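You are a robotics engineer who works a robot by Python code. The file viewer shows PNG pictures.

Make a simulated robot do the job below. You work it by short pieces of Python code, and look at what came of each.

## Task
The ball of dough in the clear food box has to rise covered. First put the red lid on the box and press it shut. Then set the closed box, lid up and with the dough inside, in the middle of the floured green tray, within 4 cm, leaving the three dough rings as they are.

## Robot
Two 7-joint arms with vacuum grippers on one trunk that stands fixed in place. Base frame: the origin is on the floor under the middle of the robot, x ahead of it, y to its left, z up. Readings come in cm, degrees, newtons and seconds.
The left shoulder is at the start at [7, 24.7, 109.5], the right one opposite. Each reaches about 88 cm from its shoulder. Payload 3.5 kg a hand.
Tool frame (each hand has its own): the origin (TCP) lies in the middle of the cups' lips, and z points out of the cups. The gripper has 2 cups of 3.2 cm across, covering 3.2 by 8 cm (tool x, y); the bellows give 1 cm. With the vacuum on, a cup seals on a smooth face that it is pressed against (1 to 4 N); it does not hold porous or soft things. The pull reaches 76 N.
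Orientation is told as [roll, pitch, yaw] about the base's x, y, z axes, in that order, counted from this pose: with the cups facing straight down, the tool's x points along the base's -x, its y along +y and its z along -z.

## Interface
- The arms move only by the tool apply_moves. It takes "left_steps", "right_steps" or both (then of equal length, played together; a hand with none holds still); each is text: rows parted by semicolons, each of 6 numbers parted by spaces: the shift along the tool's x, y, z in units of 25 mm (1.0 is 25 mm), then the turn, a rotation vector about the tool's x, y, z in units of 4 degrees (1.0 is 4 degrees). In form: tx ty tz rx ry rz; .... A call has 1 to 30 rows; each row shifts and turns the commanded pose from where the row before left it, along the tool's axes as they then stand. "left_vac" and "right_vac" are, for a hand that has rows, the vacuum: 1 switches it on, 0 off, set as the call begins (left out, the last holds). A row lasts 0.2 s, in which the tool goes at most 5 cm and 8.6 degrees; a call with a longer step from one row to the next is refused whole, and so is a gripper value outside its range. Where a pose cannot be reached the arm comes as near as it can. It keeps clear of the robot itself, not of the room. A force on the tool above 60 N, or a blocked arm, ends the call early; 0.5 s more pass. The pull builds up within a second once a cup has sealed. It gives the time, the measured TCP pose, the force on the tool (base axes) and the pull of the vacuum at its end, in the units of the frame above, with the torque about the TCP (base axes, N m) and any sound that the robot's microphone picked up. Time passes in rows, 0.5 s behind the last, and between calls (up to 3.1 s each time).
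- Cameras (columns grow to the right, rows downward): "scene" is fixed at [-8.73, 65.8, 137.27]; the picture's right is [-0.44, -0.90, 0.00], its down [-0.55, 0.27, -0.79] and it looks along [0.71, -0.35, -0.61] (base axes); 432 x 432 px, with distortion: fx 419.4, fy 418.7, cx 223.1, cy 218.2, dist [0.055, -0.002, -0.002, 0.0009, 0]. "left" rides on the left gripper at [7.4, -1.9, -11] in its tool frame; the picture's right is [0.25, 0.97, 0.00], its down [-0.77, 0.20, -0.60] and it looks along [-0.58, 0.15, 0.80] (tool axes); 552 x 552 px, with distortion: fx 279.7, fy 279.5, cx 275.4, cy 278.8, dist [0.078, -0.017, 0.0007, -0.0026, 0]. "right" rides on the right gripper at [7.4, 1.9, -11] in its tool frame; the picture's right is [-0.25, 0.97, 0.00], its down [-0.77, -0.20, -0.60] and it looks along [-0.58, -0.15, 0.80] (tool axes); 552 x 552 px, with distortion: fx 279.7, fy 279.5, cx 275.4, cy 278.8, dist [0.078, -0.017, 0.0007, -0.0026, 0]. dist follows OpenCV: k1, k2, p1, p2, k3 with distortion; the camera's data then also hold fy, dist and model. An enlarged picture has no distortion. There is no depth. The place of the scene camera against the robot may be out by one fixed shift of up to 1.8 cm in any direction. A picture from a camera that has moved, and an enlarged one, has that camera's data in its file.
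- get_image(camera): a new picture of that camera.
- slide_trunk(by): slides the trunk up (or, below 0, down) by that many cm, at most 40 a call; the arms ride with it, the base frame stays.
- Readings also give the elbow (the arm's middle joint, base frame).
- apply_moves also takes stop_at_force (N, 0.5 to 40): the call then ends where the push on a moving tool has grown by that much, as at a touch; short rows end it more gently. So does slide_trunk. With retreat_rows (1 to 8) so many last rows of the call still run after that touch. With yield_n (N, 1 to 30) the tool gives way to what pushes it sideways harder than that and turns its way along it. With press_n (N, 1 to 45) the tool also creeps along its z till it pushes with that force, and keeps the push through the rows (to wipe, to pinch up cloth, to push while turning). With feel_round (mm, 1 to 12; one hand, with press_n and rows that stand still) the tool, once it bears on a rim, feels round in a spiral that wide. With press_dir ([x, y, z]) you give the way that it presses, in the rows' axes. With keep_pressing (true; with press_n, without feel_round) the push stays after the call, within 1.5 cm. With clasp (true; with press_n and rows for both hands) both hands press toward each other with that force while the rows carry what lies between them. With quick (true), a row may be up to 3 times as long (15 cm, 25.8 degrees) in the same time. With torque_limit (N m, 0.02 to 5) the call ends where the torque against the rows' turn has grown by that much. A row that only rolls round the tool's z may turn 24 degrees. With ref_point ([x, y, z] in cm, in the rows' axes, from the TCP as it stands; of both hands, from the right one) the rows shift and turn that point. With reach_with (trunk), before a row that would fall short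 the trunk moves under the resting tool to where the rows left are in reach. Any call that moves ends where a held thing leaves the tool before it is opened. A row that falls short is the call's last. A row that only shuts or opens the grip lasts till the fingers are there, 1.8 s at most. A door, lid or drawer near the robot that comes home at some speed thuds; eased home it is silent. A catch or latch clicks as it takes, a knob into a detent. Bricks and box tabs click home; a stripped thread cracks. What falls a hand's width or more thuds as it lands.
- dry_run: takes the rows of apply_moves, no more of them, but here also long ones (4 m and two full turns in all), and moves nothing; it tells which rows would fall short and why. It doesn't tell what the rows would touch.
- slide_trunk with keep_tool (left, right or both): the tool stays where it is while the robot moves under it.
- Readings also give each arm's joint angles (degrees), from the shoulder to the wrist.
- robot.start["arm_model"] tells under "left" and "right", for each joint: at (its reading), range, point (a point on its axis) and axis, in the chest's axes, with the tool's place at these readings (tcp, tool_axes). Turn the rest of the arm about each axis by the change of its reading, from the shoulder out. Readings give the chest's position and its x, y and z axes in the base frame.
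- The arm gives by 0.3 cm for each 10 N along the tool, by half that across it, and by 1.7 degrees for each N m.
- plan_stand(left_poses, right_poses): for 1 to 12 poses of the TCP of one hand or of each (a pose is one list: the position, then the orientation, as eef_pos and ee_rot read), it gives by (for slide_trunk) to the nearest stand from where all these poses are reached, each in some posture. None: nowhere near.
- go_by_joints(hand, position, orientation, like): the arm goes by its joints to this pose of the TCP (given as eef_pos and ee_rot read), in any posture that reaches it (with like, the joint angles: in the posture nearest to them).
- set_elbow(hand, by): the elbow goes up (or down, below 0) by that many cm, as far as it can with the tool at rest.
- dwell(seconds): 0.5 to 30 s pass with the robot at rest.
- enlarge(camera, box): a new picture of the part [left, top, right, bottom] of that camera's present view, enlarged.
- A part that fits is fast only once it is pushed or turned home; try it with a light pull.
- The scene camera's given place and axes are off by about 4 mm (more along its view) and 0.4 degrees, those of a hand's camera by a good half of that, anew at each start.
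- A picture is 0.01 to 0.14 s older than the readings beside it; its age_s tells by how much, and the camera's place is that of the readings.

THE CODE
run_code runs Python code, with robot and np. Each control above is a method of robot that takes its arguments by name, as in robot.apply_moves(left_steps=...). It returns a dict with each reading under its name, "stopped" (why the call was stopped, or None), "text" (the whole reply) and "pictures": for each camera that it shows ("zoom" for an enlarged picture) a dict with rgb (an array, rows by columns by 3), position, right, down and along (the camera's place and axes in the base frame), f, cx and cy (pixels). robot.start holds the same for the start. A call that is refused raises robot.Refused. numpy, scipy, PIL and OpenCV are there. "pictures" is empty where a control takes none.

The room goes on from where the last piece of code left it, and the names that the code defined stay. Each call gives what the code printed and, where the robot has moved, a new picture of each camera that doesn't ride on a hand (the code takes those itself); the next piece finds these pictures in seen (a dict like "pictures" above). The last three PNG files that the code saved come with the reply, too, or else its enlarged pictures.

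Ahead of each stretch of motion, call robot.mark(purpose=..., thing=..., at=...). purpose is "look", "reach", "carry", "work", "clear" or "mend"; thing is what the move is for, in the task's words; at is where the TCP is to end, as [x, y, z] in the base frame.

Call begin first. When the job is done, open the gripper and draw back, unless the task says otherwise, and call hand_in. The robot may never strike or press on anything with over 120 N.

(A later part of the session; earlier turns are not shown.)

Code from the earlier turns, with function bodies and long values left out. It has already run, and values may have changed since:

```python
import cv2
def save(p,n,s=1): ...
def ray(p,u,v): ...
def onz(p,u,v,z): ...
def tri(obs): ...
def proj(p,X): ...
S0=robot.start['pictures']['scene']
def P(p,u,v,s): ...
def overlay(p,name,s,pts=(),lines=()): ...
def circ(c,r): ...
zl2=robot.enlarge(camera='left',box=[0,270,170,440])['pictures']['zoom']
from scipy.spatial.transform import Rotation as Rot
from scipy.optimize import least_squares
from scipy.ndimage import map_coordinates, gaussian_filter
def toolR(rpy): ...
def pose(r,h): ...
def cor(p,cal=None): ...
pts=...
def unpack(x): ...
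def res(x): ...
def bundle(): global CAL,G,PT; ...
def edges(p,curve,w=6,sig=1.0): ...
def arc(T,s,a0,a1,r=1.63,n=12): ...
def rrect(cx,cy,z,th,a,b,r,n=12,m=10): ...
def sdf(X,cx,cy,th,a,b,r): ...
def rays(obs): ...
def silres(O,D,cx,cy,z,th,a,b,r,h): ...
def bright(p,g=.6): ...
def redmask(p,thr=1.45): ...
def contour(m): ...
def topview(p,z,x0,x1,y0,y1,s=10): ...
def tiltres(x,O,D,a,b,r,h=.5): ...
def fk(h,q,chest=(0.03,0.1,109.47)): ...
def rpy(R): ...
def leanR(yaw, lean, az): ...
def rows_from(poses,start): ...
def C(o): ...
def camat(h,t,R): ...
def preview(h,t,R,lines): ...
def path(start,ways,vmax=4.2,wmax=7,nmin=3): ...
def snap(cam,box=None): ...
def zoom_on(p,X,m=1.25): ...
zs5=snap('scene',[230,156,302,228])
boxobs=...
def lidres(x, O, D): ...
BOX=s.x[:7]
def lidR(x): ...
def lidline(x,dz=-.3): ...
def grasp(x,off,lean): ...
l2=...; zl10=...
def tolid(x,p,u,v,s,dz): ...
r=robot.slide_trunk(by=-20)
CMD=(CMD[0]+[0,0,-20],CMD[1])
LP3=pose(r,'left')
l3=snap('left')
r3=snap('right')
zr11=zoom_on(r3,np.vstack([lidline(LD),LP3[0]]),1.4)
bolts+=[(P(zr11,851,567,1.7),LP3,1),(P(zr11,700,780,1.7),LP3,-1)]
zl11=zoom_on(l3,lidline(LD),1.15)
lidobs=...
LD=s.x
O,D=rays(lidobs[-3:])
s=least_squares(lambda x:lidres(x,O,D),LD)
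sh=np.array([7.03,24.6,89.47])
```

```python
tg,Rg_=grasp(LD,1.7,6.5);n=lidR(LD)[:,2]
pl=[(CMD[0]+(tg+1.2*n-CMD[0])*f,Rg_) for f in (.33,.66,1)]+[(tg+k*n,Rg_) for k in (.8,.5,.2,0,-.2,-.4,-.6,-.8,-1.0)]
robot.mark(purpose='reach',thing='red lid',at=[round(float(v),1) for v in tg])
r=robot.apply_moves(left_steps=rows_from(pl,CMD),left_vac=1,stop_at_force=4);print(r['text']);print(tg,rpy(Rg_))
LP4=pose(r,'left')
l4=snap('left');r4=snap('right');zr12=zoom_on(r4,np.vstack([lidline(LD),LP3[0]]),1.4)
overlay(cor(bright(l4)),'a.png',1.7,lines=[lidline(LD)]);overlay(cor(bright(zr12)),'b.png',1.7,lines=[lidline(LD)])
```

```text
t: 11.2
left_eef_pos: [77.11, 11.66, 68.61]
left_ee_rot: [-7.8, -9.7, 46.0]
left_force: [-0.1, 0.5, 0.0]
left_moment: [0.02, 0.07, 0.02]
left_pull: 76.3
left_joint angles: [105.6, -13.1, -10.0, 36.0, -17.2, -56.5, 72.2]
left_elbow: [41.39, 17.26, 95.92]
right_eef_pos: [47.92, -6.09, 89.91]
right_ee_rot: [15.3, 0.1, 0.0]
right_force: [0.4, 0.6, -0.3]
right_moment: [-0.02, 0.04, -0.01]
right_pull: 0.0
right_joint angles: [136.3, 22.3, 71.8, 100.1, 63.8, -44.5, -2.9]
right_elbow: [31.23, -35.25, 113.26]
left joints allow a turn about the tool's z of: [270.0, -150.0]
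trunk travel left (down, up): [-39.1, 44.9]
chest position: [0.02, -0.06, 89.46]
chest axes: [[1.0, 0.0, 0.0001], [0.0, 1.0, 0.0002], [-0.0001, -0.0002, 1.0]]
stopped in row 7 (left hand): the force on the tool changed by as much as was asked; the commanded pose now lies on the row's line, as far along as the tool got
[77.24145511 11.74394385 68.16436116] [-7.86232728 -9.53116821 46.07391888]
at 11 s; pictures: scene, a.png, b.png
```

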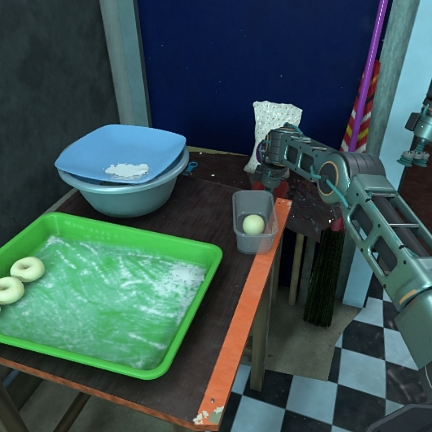

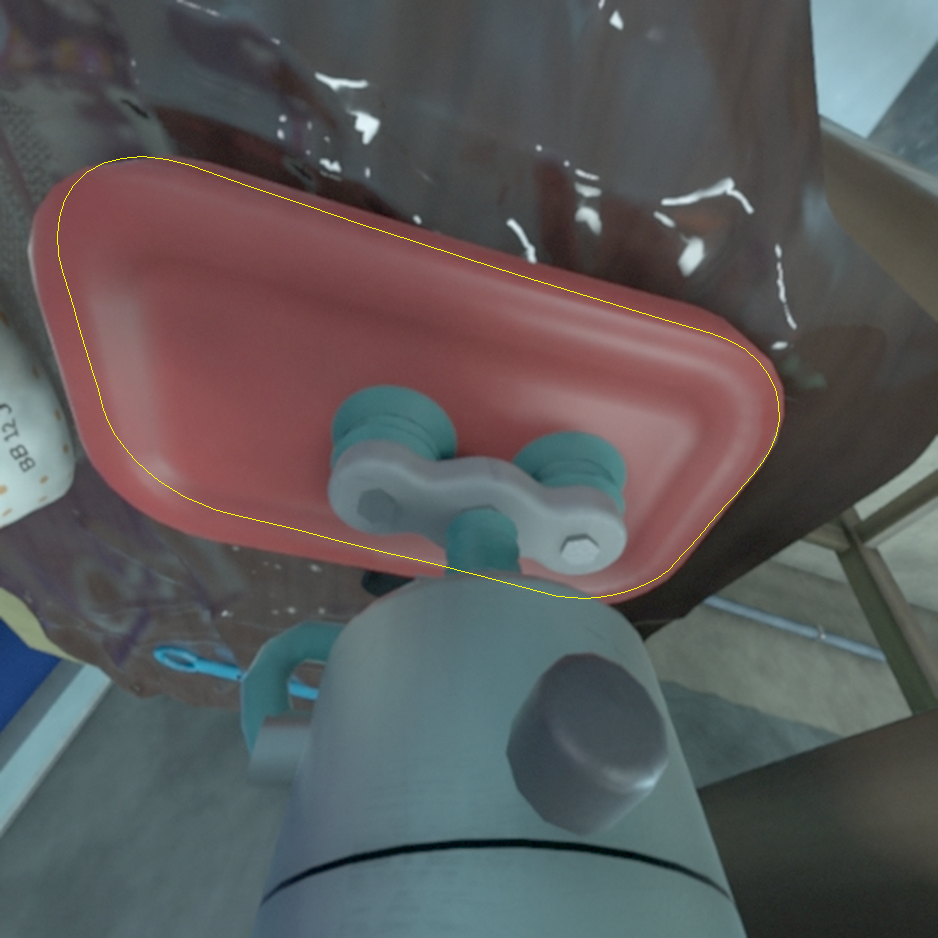

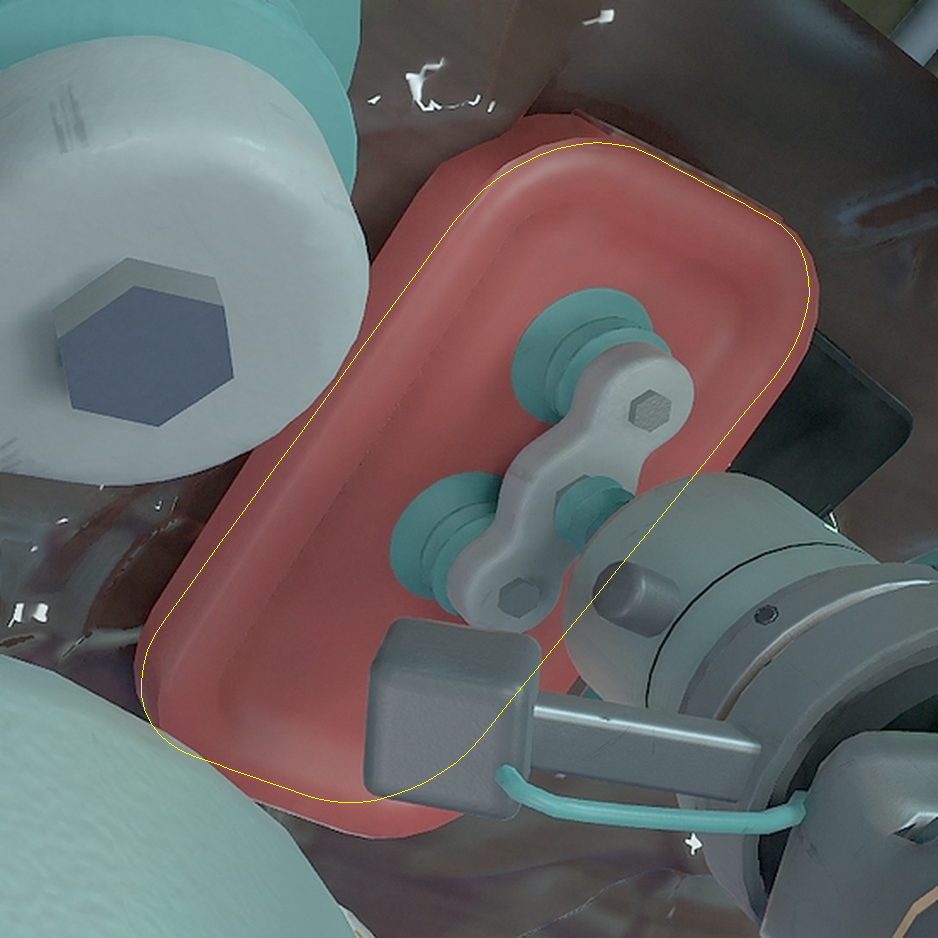

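```python
print('1kg k',tri(C([P(l2,298,200,1.7),P(zl2,220,366,1.7),P(zs5,460,70,2)])))
print('Marisquel',tri(C([P(l2,232,203,1.7),P(zl2,110,460,1.7),P(S0,624,336,2.3)])))
print('bag top',tri(C([P(l2,45,395,1.7),P(zl2,50,815,1.7)])))
Lc=lidline(LD);print(Lc[:,0].max(),((Lc[:,:2]-[61.75,13.98])@[.632,-.775]).min())
```

```text
1kg k (array([89.4 ,  3.94, 71.97]), [0.06, 0.08, 0.02])
Marisquel (array([90.32,  2.47, 76.64]), [0.21, 0.17, 0.26])
bag top (array([99.36,  4.53, 86.98]), [0.08, 0.08])
86.60659815811655 4.561042435053908
at 11 s; pictures: none, as the robot has not moved
```

```python
robot.mark(purpose='carry',thing='red lid',at=[53.6,29.3,84.5])
r=robot.slide_trunk(by=20);print(r['text'])
LP5=pose(r,'left');RP5=pose(r,'right')
# lid in the tool frame, first guess
def lidworld(T,g):
    # g: offset in tool frame (3), small rotation deg (3)
    R=T[1]@Rot.from_rotvec(np.radians(g[3:6])).as_matrix()@toolR([0,0,90]).T
    return np.r_[T[0]+T[1]@np.array(g[:3]),Rot.from_matrix(R).as_euler('ZYX',degrees=True),LD[6:] if len(g)==6 else g[6:]]
g0=np.array([0,-1.7,-.3,0,0,0.])
X=lidworld(LP5,g0)
l5=snap('left');r5=snap('right');s5=snap('scene');zs6=zoom_on(s5,lidline(X),1.4);zr13=zoom_on(r5,lidline(X),1.5)
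save(bright(l5),'a.png',1.7);overlay(cor(bright(zs6)),'b.png',2,lines=[lidline(X)]);overlay(cor(bright(zr13)),'c.png',1.7,lines=[lidline(X)])
```

```text
t: 14.2
left_eef_pos: [76.99, 11.69, 88.64]
left_ee_rot: [-7.8, -9.7, 46.0]
left_force: [-1.2, -0.5, -0.1]
left_moment: [0.01, 0.02, -0.01]
left_pull: 75.5
left_joint angles: [105.1, -13.3, -11.9, 35.1, -20.2, -56.3, 74.8]
left_elbow: [41.58, 17.0, 115.77]
right_eef_pos: [48.04, -6.2, 109.95]
right_ee_rot: [15.2, 0.1, 0.0]
right_force: [-0.2, -0.6, -0.1]
right_moment: [-0.02, 0.01, -0.02]
right_pull: 0.1
right_joint angles: [136.1, 22.3, 71.9, 100.4, 63.8, -44.2, -2.8]
right_elbow: [31.38, -35.46, 133.35]
trunk travel left (down, up): [-59.1, 24.9]
chest position: [-0.08, -0.0, 109.69]
chest axes: [[1.0, 0.0, -0.0003], [0.0, 1.0, 0.0001], [0.0003, -0.0001, 1.0]]
at 14 s; pictures: scene, a.png, b.png, c.png
```

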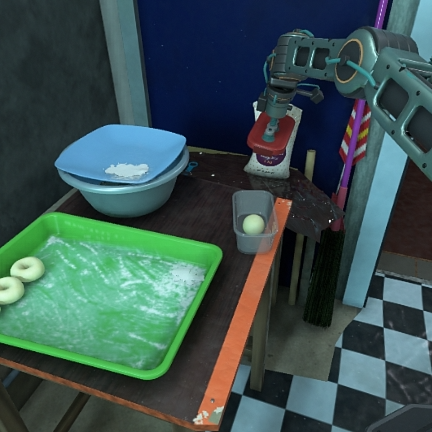

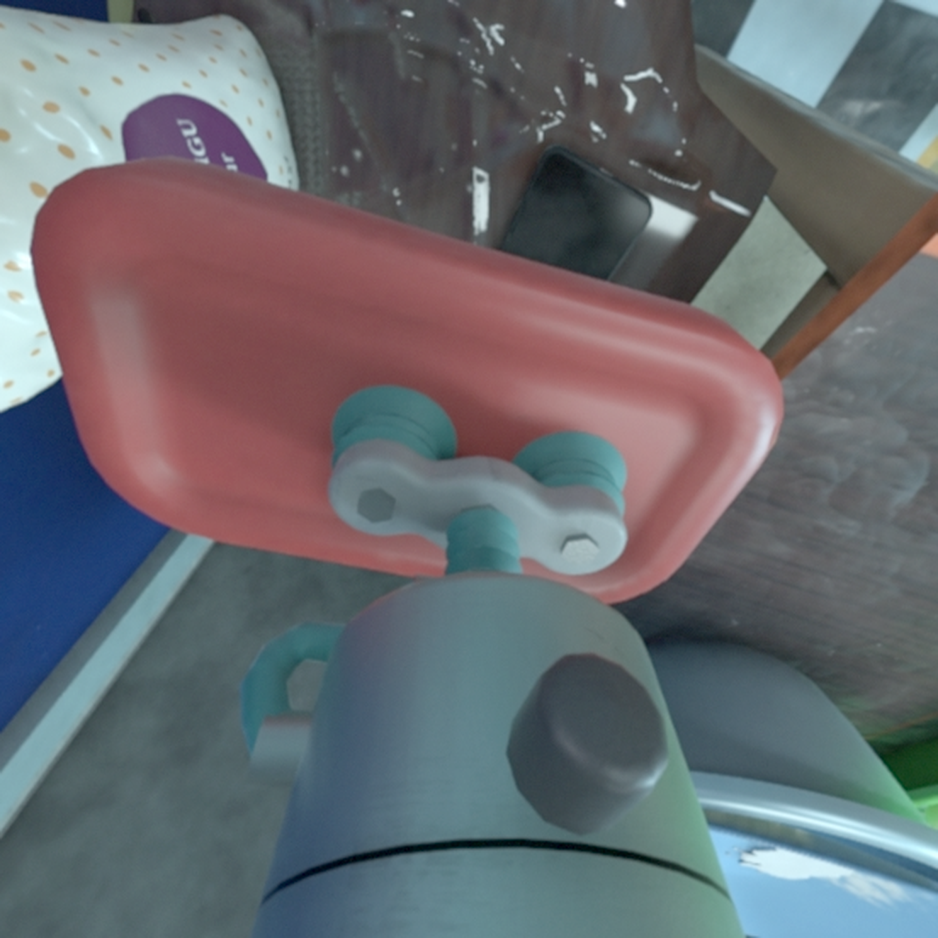

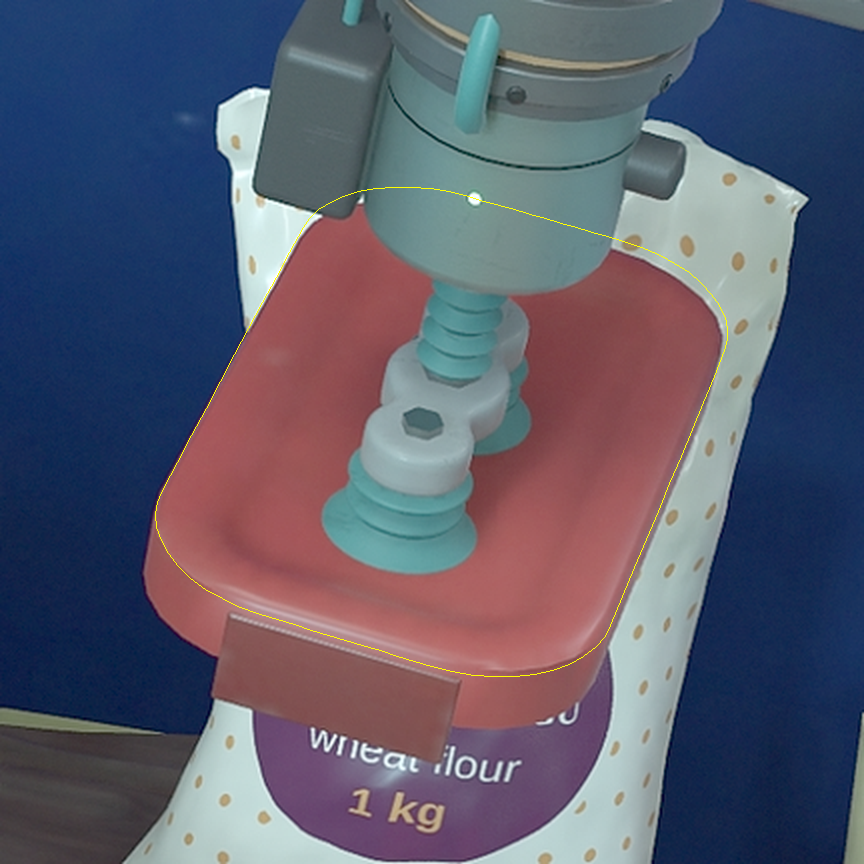

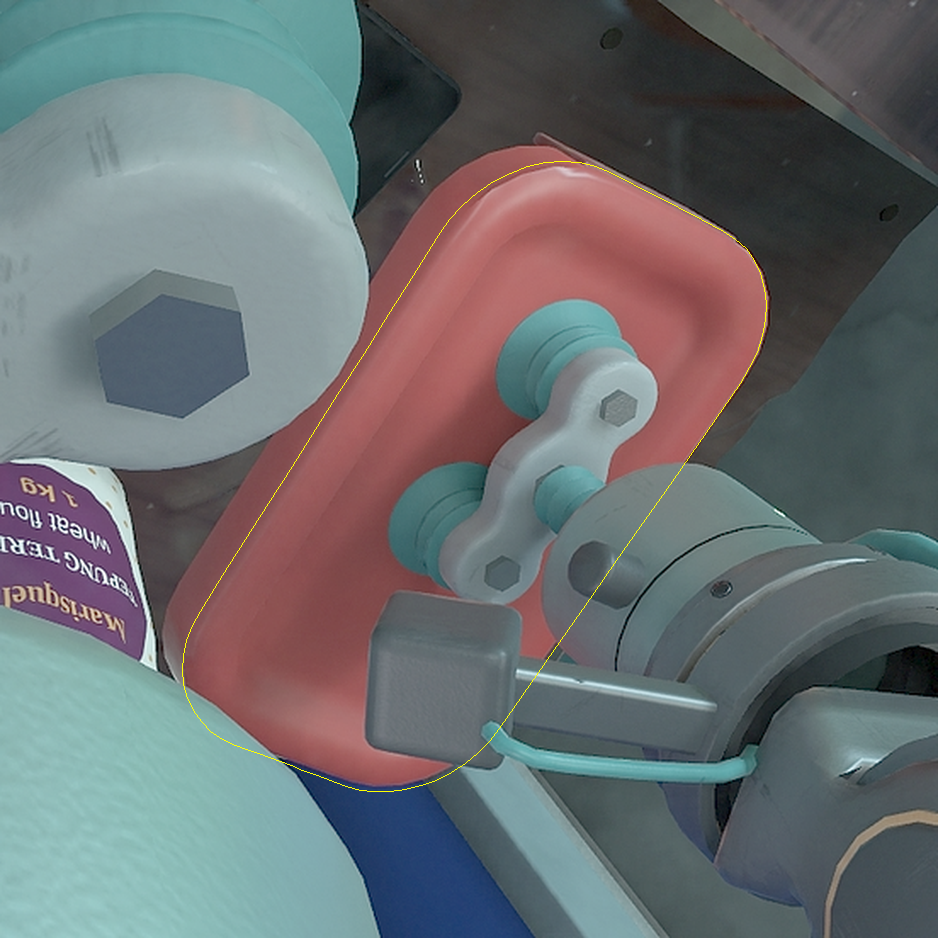

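```python
def autosil(p,X,sel=None,w=10,minst=2.0):
    # silhouette points of the lid model, refined on the picture
    R=lidR(X);a,b,r_,h=X[6:10]
    L=np.vstack([rrect(0,0,0,0,a-.35,b-.35,r_-.35),rrect(0,0,-.3,0,a,b,r_),rrect(0,0,-h,0,a,b,r_)])@R.T+X[:3]
    q=proj(cor(p),L);hull=cv2.convexHull(q.astype(np.float32))[:,0,:];return hull
held=[(l5,1.7,[(165,157),(220,167),(330,200),(470,243),(600,280),(690,304),(730,325),(768,358),(783,400),(778,440),(750,482),(700,545),(668,578),(630,599),(400,573),(300,557),(200,536),(150,516),(110,485),(85,452),(60,365),(38,290),(31,245),(38,210),(62,182),(110,164)]),
(zs6,2,[(350,210),(305,233),(280,275),(230,365),(170,475),(150,520),(142,580),(155,612),(200,650),(480,728),(530,724),(572,705),(598,672),(640,555),(690,430),(722,345),(712,303),(675,272),(620,252)]),
(zr13,1.7,[(510,147),(460,170),(420,208),(380,262),(265,450),(215,530),(178,587),(164,630),(310,770),(350,784),(400,785),(440,772),(700,440),(755,360),(766,310),(757,262),(730,235)])]
O,D=rays(held)
s=least_squares(lambda g:lidres(lidworld(LP5,g),O,D),g0,loss='soft_l1',f_scale=.1);print(s.x.round(2),s.fun.std().round(3));g1=s.x
s=least_squares(lambda g:lidres(lidworld(LP5,g),O,D),np.r_[g0,LD[6:]],loss='soft_l1',f_scale=.1);print(s.x.round(2),s.fun.std().round(3))
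O,D=rays(held[:1])
s=least_squares(lambda g:lidres(lidworld(LP5,g),O,D),g0,loss='soft_l1',f_scale=.1);print(s.x.round(2),s.fun.std().round(3))
O,D=rays(boxobs)
s=least_squares(lambda x:silres(O,D,*x),np.r_[BOX,.3],loss='soft_l1',f_scale=.1);BOX=s.x[:7];print('box',s.x.round(2),s.fun.std().round(3))
for ob in boxobs:
    O,D=rays([ob]);s=least_squares(lambda x:silres(O,D,x[0],x[1],BOX[2],x[2],*BOX[4:],.35),[55,28.6,-25.5]);print(s.x.round(2))
```

```text
[-0.1  -1.7  -0.18 -1.64  1.61 -0.29] 0.068
[-0.08 -1.65 -0.18 -1.31  1.17 -0.06  8.47  4.87  3.    1.71] 0.065
[-0.07 -1.66 -0.13 -1.64  0.73 -0.2 ] 0.027
box [ 55.08  28.56  83.67 -25.53   8.12   4.49   2.55   0.39] 0.09
[ 55.08  28.55 -25.88]
[ 55.12  28.55 -25.45]
[ 54.88  28.58 -24.72]
[ 55.08  28.57 -25.69]
[ 55.07  28.43 -24.93]
at 14 s; pictures: none, as the robot has not moved
```

```python
g1=np.array([-.08,-1.67,-.17,-1.3,.9,-.15])
def toolfor(c,yaw,g):
    Rl=Rot.from_euler('z',yaw,degrees=True).as_matrix()
    R=Rl@toolR([0,0,90])@Rot.from_rotvec(np.radians(g[3:6])).as_matrix().T
    return np.array(c)-R@g[:3],R
H=toolfor([55.08,28.56,87.4],-25.5,g1)
CMD=LP5
mid=(np.array([61,23.5,90.5]),toolR([-1.5,-2,60]))
pl=path(CMD,[mid,H],vmax=3.5)
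d=robot.dry_run(left_steps=rows_from(pl,CMD));print(H[0],rpy(H[1]),len(pl),d['text'])
if 'every row' in d['text']:
    r=robot.apply_moves(left_steps=rows_from(pl,CMD));print(r['text']);CMD=pl[-1]
    LP6=pose(r,'left');X=lidworld(LP6,g1)
    l6=snap('left');r6=snap('right');s6=snap('scene')
    A=np.vstack([lidline(X),rrect(*BOX),rrect(*BOX)-[0,0,6]])
    zs7=zoom_on(s6,A,1.1);zr14=zoom_on(r6,A,1.1)
    overlay(cor(bright(l6,.8)),'a.png',1.7,lines=[rrect(*BOX)]);save(bright(zs7,.8),'b.png',2.2);save(bright(zr14,.8),'c.png',1.7)
```

```text
[53.54510456 29.21161011 87.19095397] [-1.29892757 -0.90162354 64.36021129] 11 every row is in reach
t: 16.8
left_eef_pos: [53.71, 29.22, 87.09]
left_ee_rot: [-0.9, -0.8, 64.3]
left_force: [0.6, -0.2, -0.5]
left_moment: [0.03, 0.04, -0.01]
left_pull: 75.5
left_joint angles: [134.2, -8.3, -18.9, 105.7, -21.6, -28.1, 67.5]
left_elbow: [34.62, 20.51, 132.15]
right_eef_pos: [47.96, -6.09, 109.92]
right_ee_rot: [15.3, 0.1, 0.0]
right_force: [-0.1, 0.2, 0.2]
right_moment: [0.05, 0.0, -0.02]
right_pull: 0.1
right_joint angles: [136.4, 22.2, 71.8, 100.0, 63.9, -44.6, -3.0]
right_elbow: [31.11, -35.23, 133.24]
left joints allow a turn about the tool's z of: [110.0, -120.0]
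trunk travel left (down, up): [-59.1, 24.9]
chest position: [-0.0, -0.04, 109.36]
chest axes: [[1.0, 0.0, -0.0002], [0.0, 1.0, 0.0], [0.0002, 0.0, 1.0]]
at 17 s; pictures: scene, a.png, b.png, c.png
```

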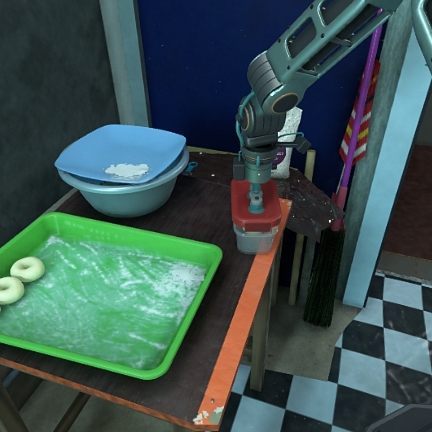

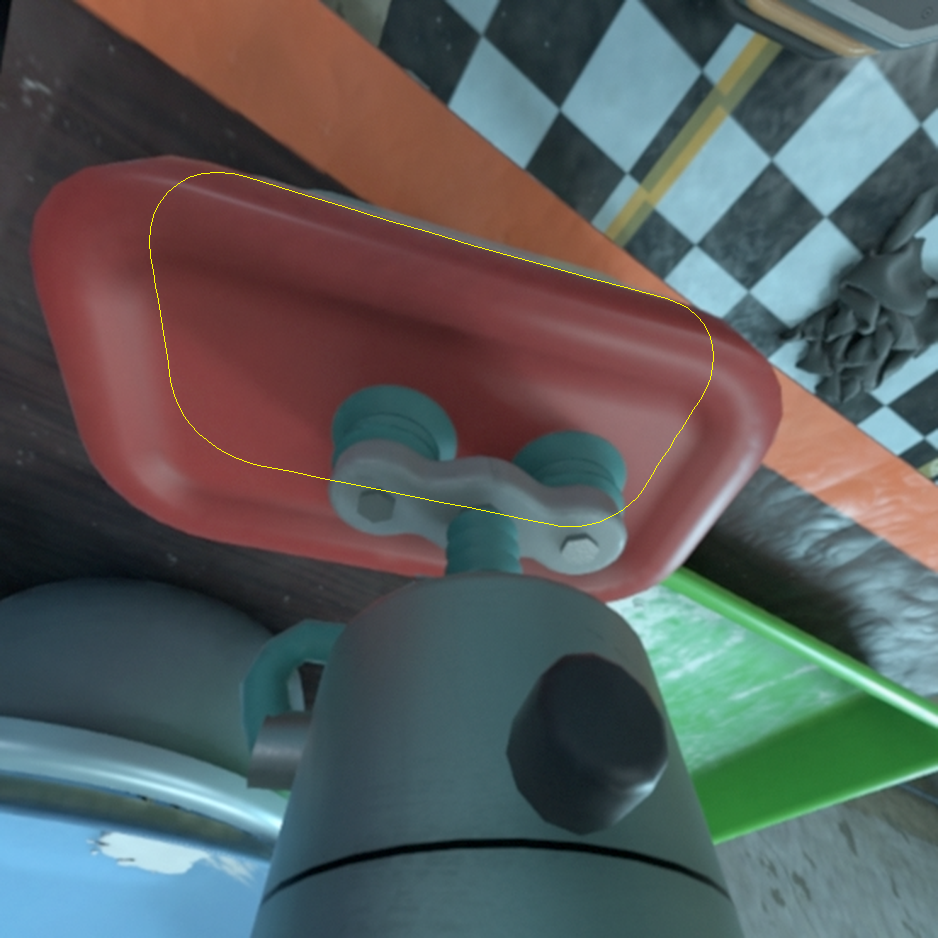

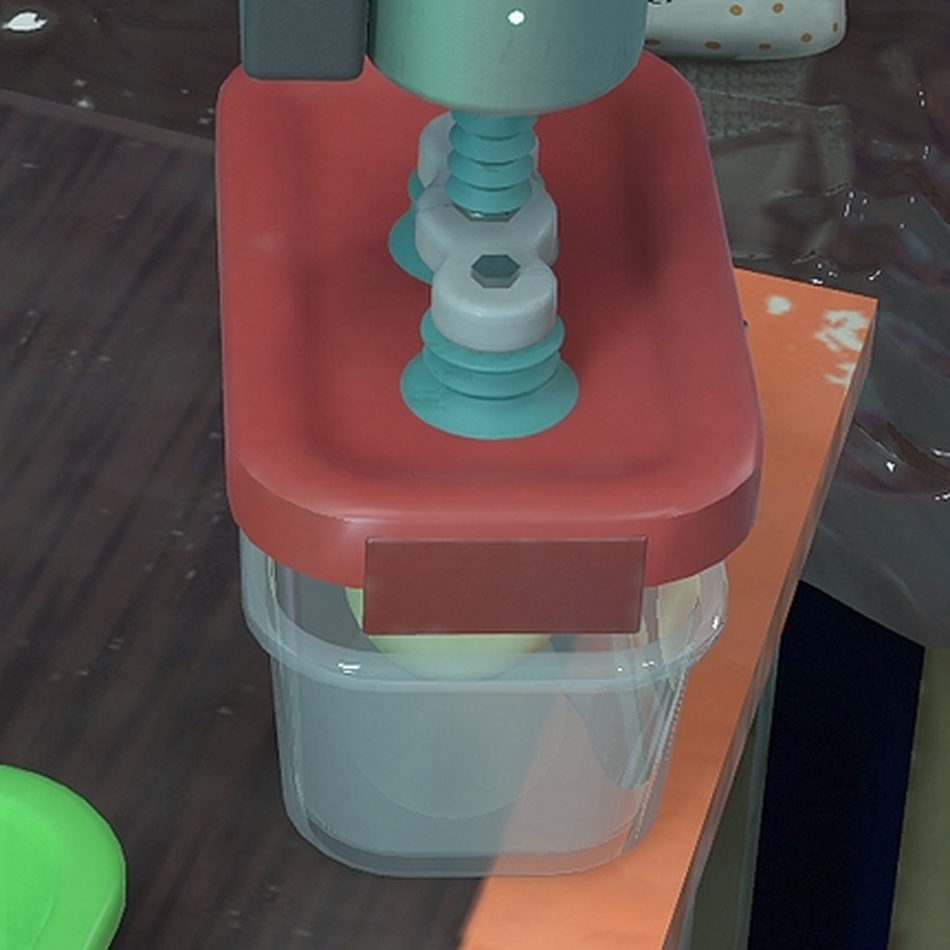

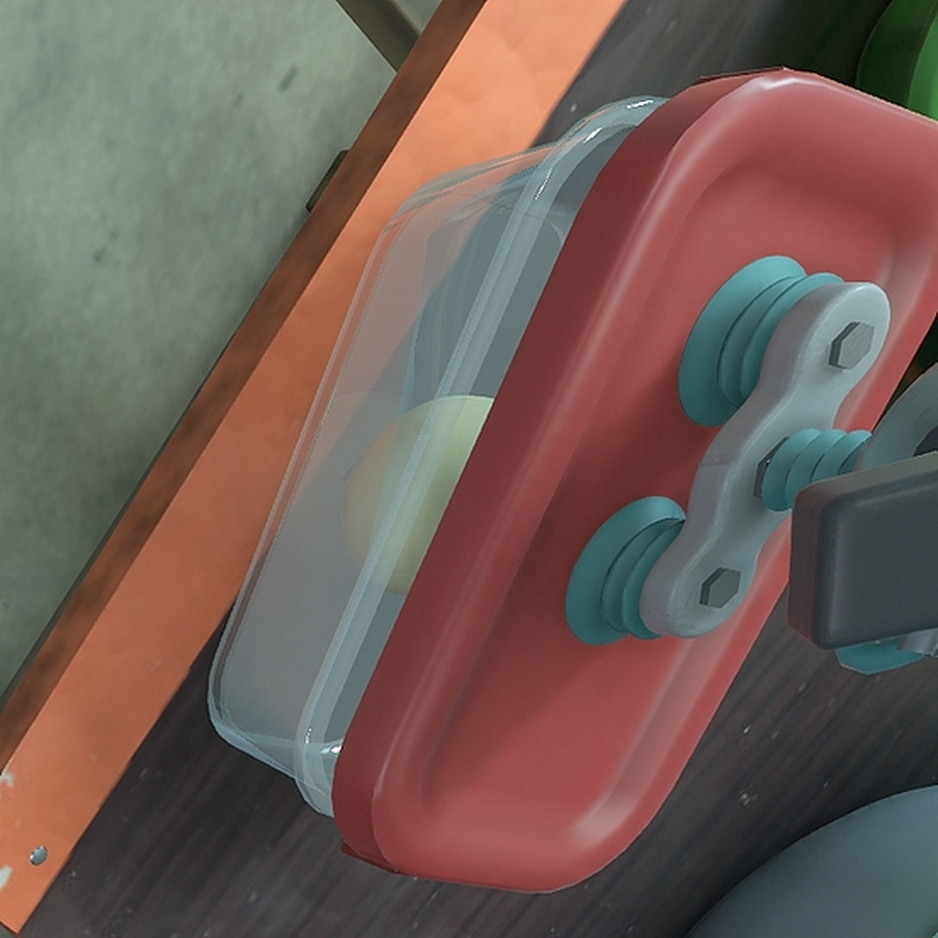

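```python
hov=[(zs7,2.2,[(238,65),(222,88),(215,120),(219,250),(224,400),(227,490),(240,528),(275,562),(320,580),(355,586),(660,585),(705,570),(742,542),(757,505),(764,425),(735,275),(708,140),(698,98),(675,68),(650,54)]),
(zr14,1.7,[(670,99),(630,137),(590,190),(550,270),(490,405),(420,565),(345,740),(332,790),(337,832),(420,877),(480,887),(540,893),(585,880),(630,835),(700,725),(780,597),(895,395),(930,330),(820,76),(880,99),(930,118)])]
O,D=rays(hov)
print('pred',X.round(2))
s=least_squares(lambda x:lidres(np.r_[x,8.47,4.87,3,1.72],O,D),X[:6],loss='soft_l1',f_scale=.1);print(s.x.round(2),s.fun.round(2));XH=np.r_[s.x,8.47,4.87,3,1.72]
s=least_squares(lambda x:lidres(x,O,D),X,loss='soft_l1',f_scale=.1);print(s.x.round(2),s.fun.std().round(3))
O,D=rays(hov+[(l6,)+held[0][1:]])
s=least_squares(lambda x:lidres(x,O,D),X,loss='soft_l1',f_scale=.1);print(s.x.round(2),s.fun.std().round(3))
bo=[(zs7,2.2,[(239,560),(241,605),(255,640),(290,670),(340,686),(400,692),(550,692),(620,689),(680,670),(715,640),(730,600)]),(zr14,1.7,[(650,96),(610,103),(575,126),(294,765),(300,793),(322,814)])]
for obs in (bo+[boxobs[0],boxobs[4]],[boxobs[0],boxobs[4]],bo+boxobs):
    O,D=rays(obs);s=least_squares(lambda x:silres(O,D,*x),np.r_[BOX,.3],loss='soft_l1',f_scale=.1);print('box',s.x.round(2),s.fun.std().round(3))
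O,D=rays(bo);s=least_squares(lambda x:silres(O,D,*x,*BOX[4:],.39),BOX[:4],loss='soft_l1',f_scale=.1);print('box',s.x.round(2),s.fun.std().round(3))
print('tab',[tri(C([P(zs7,*a,2.2),P(zr14,*b,1.7)])) for a,b in (((647,537),(783,67)),((641,632),(700,78)))])
print('bolt',tri(C([P(zs7,497,267,2.2),P(zr14,856,346,1.7)])),LP6[0]+LP6[1]@[0,2.4,-G[1]])
overlay(cor(bright(zs7,.8)),'b.png',2.2,lines=[rrect(*BOX),lidline(XH,-1.72)]);overlay(cor(bright(zr14,.8)),'c.png',1.7,lines=[rrect(*BOX),lidline(XH,-1.72)])
```

```text
pred [ 55.25  28.57  87.29 -25.55   0.4   -0.1    8.49   4.89   3.06   1.8 ]
[ 55.24  28.39  87.37 -25.76   0.35   0.59] [ 0.08  0.03  0.08  0.02  0.01  0.    0.02  0.07  0.02 -0.04 -0.02 -0.01
  0.   -0.    0.03  0.03  0.01 -0.    0.06  0.01  0.03 -0.03  0.02  0.09
  0.07  0.02 -0.08 -0.02  0.05 -0.01  0.01 -0.02  0.03 -0.25 -0.22  0.04
  0.08  0.04  0.    0.01  0.02]
[ 55.25  28.39  87.39 -25.62   0.59   0.23   8.47   4.89   2.99   1.76] 0.063
[ 5.523e+01  2.841e+01  8.744e+01 -2.538e+01  1.040e+00 -6.000e-02
  8.460e+00  4.870e+00  2.970e+00  1.850e+00] 0.061
box [ 55.11  28.54  83.63 -25.62   8.13   4.53   2.62   0.37] 0.072
box [ 55.13  28.51  83.61 -25.53   8.12   4.52   2.55   0.37] 0.067
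box [ 55.07  28.57  83.67 -25.58   8.13   4.5    2.59   0.38] 0.085
box [ 55.04  28.62  83.71 -25.57] 0.028
tab [(array([46.52, 29.8 , 86.87]), [0.03, 0.03]), (array([46.48, 29.85, 84.8 ]), [0.03, 0.03])]
bolt (array([51.65, 30.1 , 89.63]), [0.01, 0.01]) [51.4989689  30.24715842 89.47369863]
at 17 s; pictures: b.png, c.png
```

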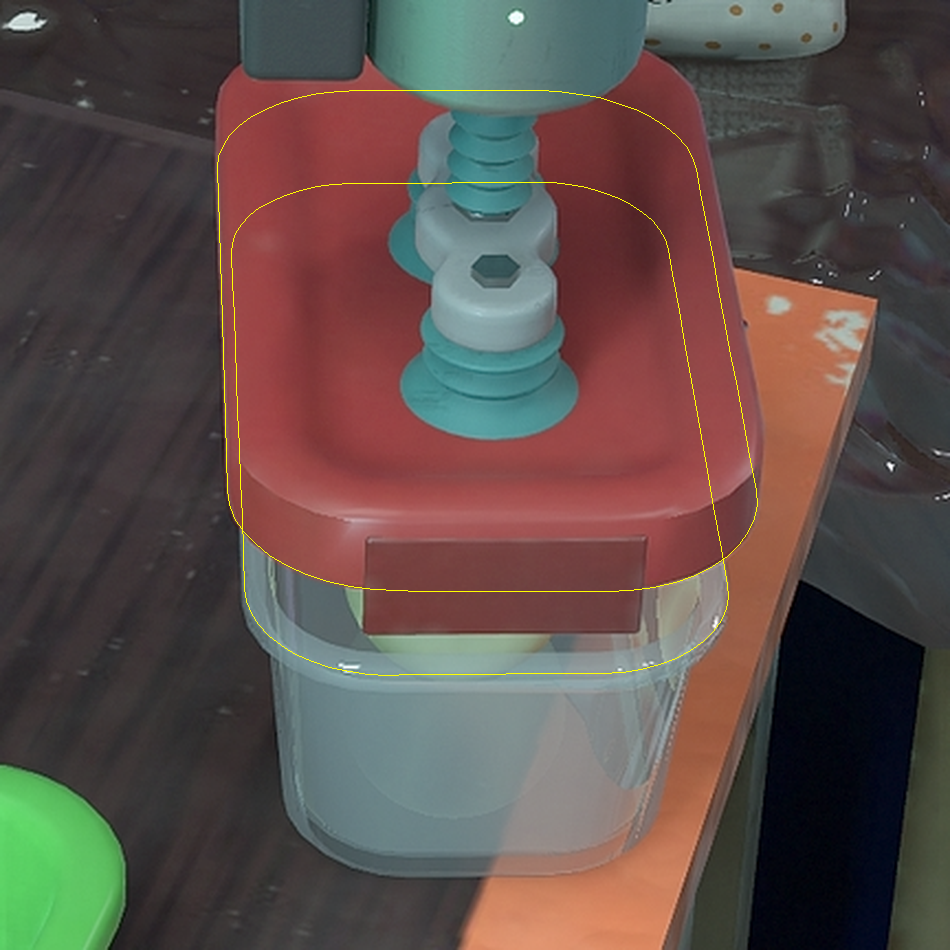

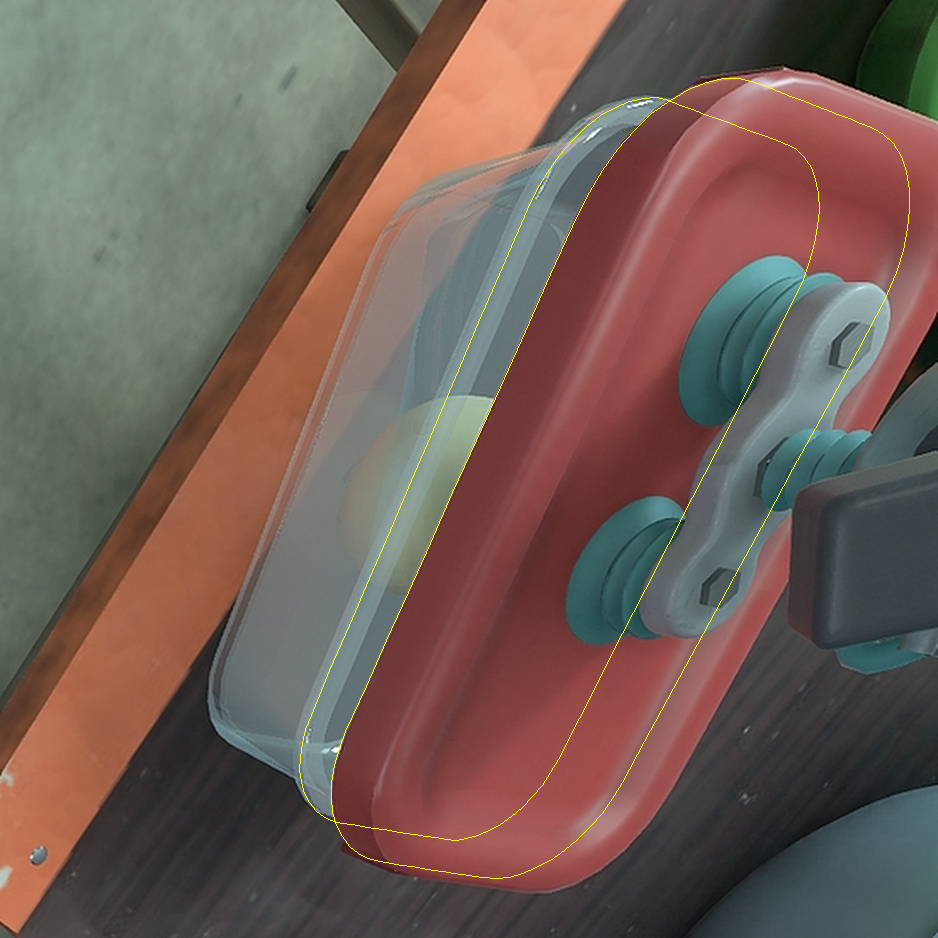

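```python
Rc=Rot.from_rotvec(lidR(XH)[:,1]*np.radians(-.5)).as_matrix()@CMD[1]
dxy=np.array([-.14,.17,0])
pl=[(CMD[0]+dxy*f-[0,0,dz],Rc) for f,dz in ((.6,.4),(1,.85),(1,1.3),(1,1.7),(1,2.0),(1,2.25),(1,2.5),(1,2.7),(1,2.9),(1,3.1),(1,3.3),(1,3.5),(1,3.7),(1,3.9))]
r=robot.apply_moves(left_steps=rows_from(pl,CMD),stop_at_force=6);print(r['text'])
def look(r,n=''):
    global zsN,zrN,lN
    T=pose(r,'left');X=lidworld(T,g1);print('lid by hand',X[:6].round(2))
    lN=snap('left');rN=snap('right');sN=snap('scene')
    A=np.vstack([lidline(X),lidline(X)-[0,0,6.5]])
    zsN=zoom_on(sN,A,1.1);zrN=zoom_on(rN,A,1.1)
    save(bright(lN,.8),'a.png',1.2);save(bright(zsN,.8),'b.png',2.2);save(bright(zrN,.8),'c.png',1.7)
    return T
LP7=look(r)
```

```text
t: 18.8
left_eef_pos: [53.57, 29.36, 85.27]
left_ee_rot: [-1.7, -0.8, 64.3]
left_force: [0.9, -0.3, -0.5]
left_moment: [0.01, 0.09, 0.0]
left_pull: 75.8
left_joint angles: [132.1, -7.6, -18.7, 105.9, -21.1, -25.1, 66.8]
left_elbow: [35.58, 20.85, 130.89]
right_eef_pos: [47.93, -6.13, 109.95]
right_ee_rot: [15.3, 0.1, 0.0]
right_force: [-0.5, -0.3, 0.0]
right_moment: [0.02, 0.01, 0.01]
right_pull: 0.1
right_joint angles: [136.4, 22.2, 71.8, 100.0, 63.9, -44.6, -3.0]
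right_elbow: [31.11, -35.23, 133.24]
left joints allow a turn about the tool's z of: [130.0, -120.0]
trunk travel left (down, up): [-59.0, 25.0]
chest position: [-0.04, -0.08, 109.35]
chest axes: [[1.0, 0.0, 0.0002], [0.0, 1.0, 0.0004], [-0.0002, -0.0004, 1.0]]
stopped in row 8 (left hand): the force on the tool changed by as much as was asked; the commanded pose now lies on the row's line, as far along as the tool got
lid by hand [ 55.1   28.71  85.49 -25.57  -0.4   -0.1 ]
at 19 s; pictures: scene, a.png, b.png, c.png
```

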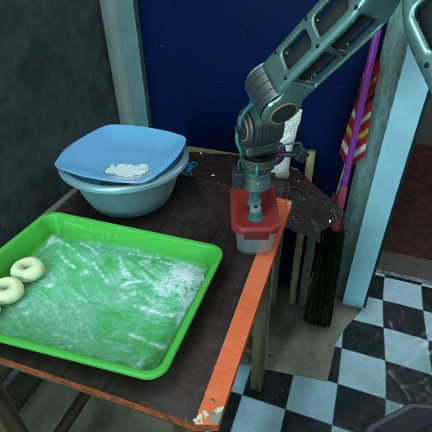

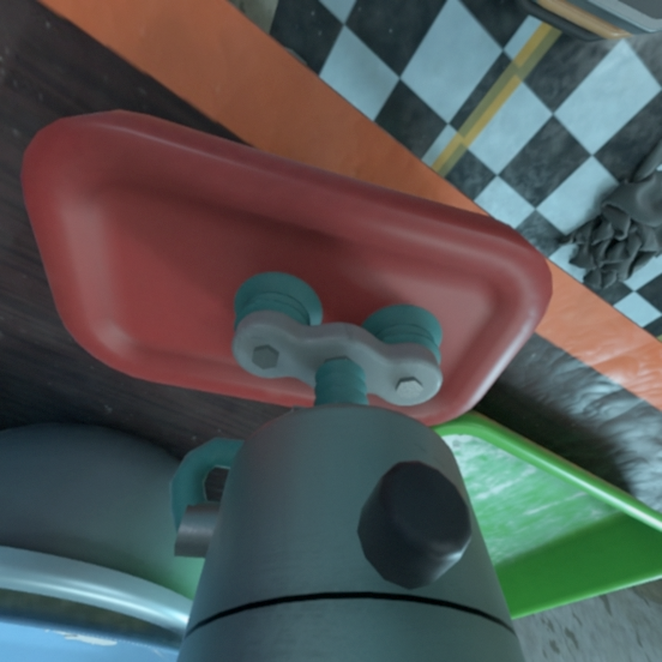

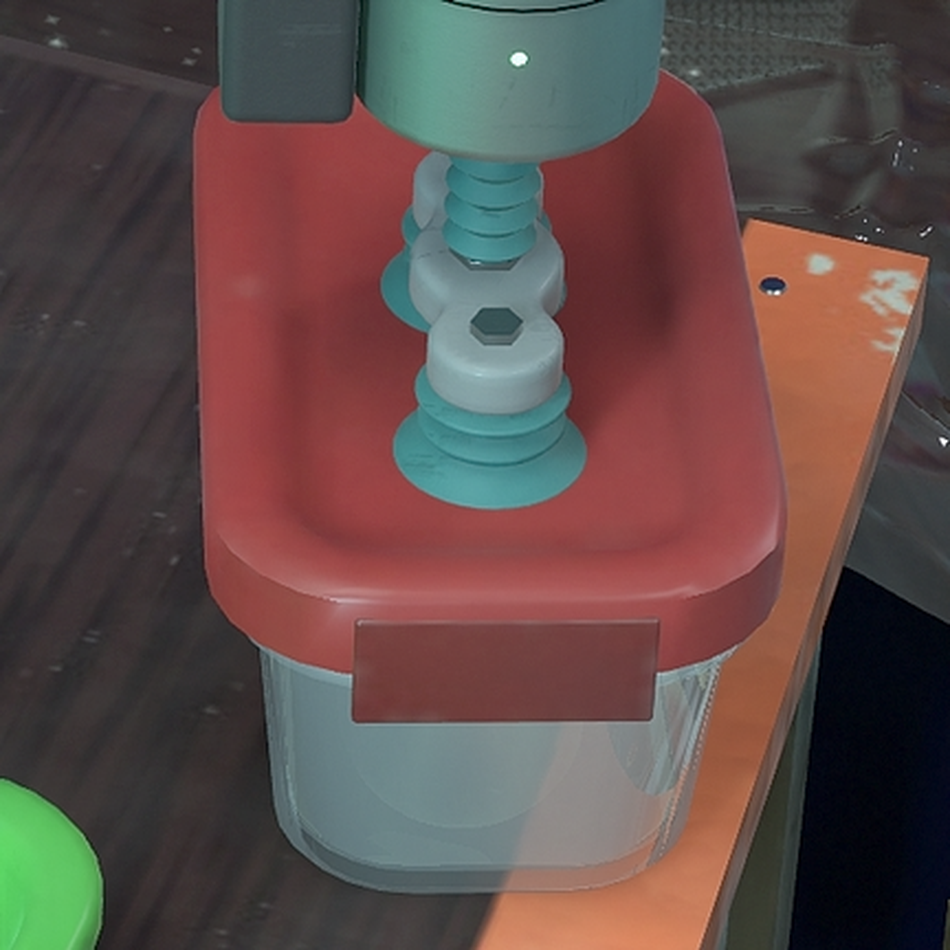

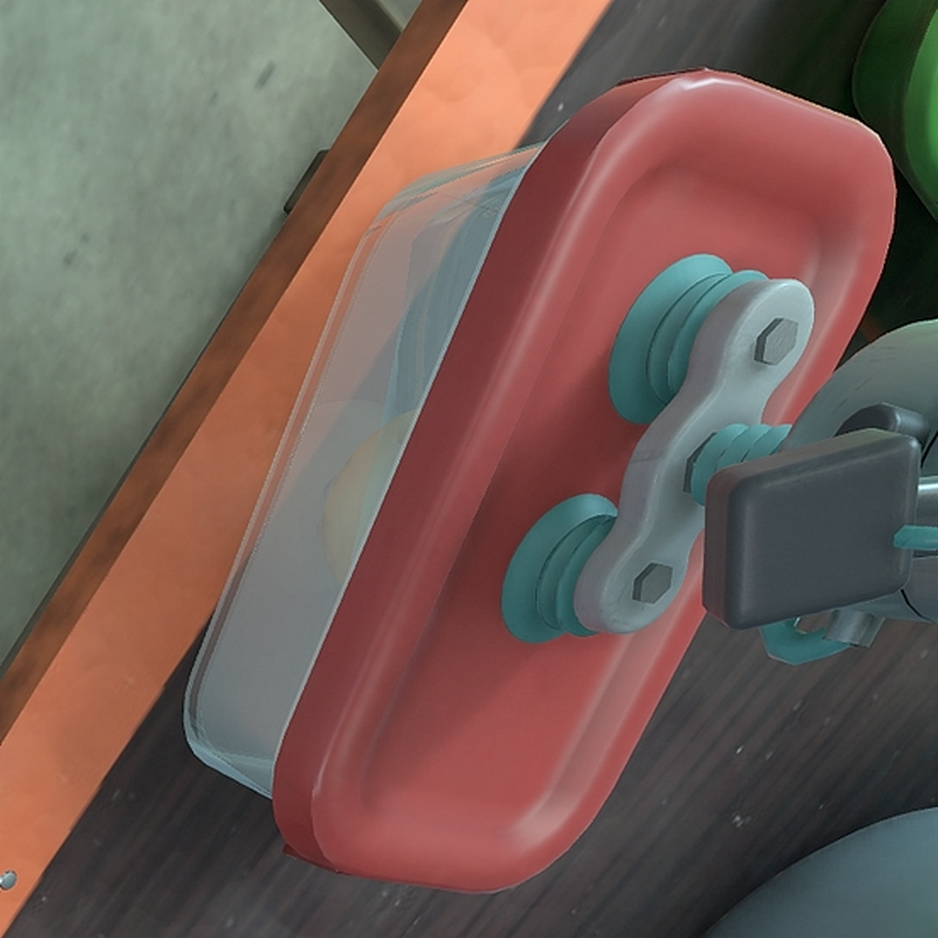

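```python
def redsil(p,X,w=5,step=6):
    hull=autosil(p,X);P_=np.vstack([hull,hull[:1]]);d=np.r_[0,np.cumsum(np.linalg.norm(np.diff(P_,axis=0),axis=1))]
    u=np.arange(0,d[-1],step);q=np.c_[np.interp(u,d,P_[:,0]),np.interp(u,d,P_[:,1])]
    t=np.roll(q,-1,0)-np.roll(q,1,0);t/=np.linalg.norm(t,axis=1)[:,None];n=np.c_[t[:,1],-t[:,0]]
    if ((q-q.mean(0))*n).sum()<0:n=-n
    im=gaussian_filter(p['rgb'].astype(float),(.6,.6,0));s=np.arange(-w-2,w+2.01,.25);out=[];N=im.shape[0]
    for a,b in zip(q,n):
        xy=a+s[:,None]*b
        if xy.min()<1 or xy.max()>N-2: continue
        pr=np.stack([map_coordinates(im[...,c],[xy[:,1],xy[:,0]],order=1) for c in range(3)],1)
        isred=lambda c:(c[0]>1.6*c[1])and(c[1]<1.15*c[2])
        if not isred(pr[:4].mean(0)) or isred(pr[-4:].mean(0)): continue
        o=pr[-4:].mean(0);i_=pr[:8].mean(0)
        ch=pr[:,0]-pr[:,1]*1.0 if o[0]<1.3*o[1] else -pr[:,1]
        g=-np.gradient(gaussian_filter(ch,2));i=g.argmax()
        if 4<i<len(s)-5: out.append(xy[i])
    return (p,1,out)
def fitlid(ps,X,free=False):
    for w in (6,3):
        ob=[redsil(p,X,w) for p in ps];O,D=rays(ob)
        if free: s=least_squares(lambda x:lidres(x,O,D),X,loss='cauchy',f_scale=.06);X=s.x
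        else: s=least_squares(lambda x:lidres(np.r_[x,X[6:]],O,D),X[:6],loss='cauchy',f_scale=.06);X=np.r_[s.x,X[6:]]
    print('lid',np.round(X,2).tolist(),len(O),np.median(np.abs(s.fun)).round(3));return X
X7=np.r_[lidworld(LP7,g1)[:6]+[0,-.15,.05,0,0,0],8.47,4.88,3,1.75]
fitlid([zs7,zr14],XH);fitlid([zs7,zr14],XH,True)
zs8,zr15,l7=zsN,zrN,lN
Xa=fitlid([zsN,zrN],X7);fitlid([zsN,zrN],X7,True);fitlid([zsN,zrN,lN],X7,True)
overlay(cor(bright(zsN,.8)),'b.png',2.2,lines=[rrect(*BOX),lidline(Xa,-1.75)]);overlay(cor(bright(zrN,.8)),'c.png',1.7,lines=[rrect(*BOX),lidline(Xa,-1.75)])
```

```text
lid [55.23, 28.4, 87.36, -25.54, 0.35, 0.7, 8.47, 4.87, 3.0, 1.72] 259 0.011
lid [55.24, 28.4, 87.37, -25.48, 0.42, 0.38, 8.46, 4.88, 2.99, 1.75] 261 0.01
lid [55.13, 28.62, 85.56, -25.48, -0.26, 0.32, 8.47, 4.88, 3.0, 1.75] 285 0.01
lid [55.13, 28.62, 85.56, -25.52, -0.3, 0.36, 8.46, 4.88, 3.0, 1.74] 284 0.009
lid [55.08, 28.64, 85.47, -25.41, 0.18, 0.08, 8.44, 4.91, 2.95, 1.64] 440 0.028
at 19 s; pictures: b.png, c.png
```

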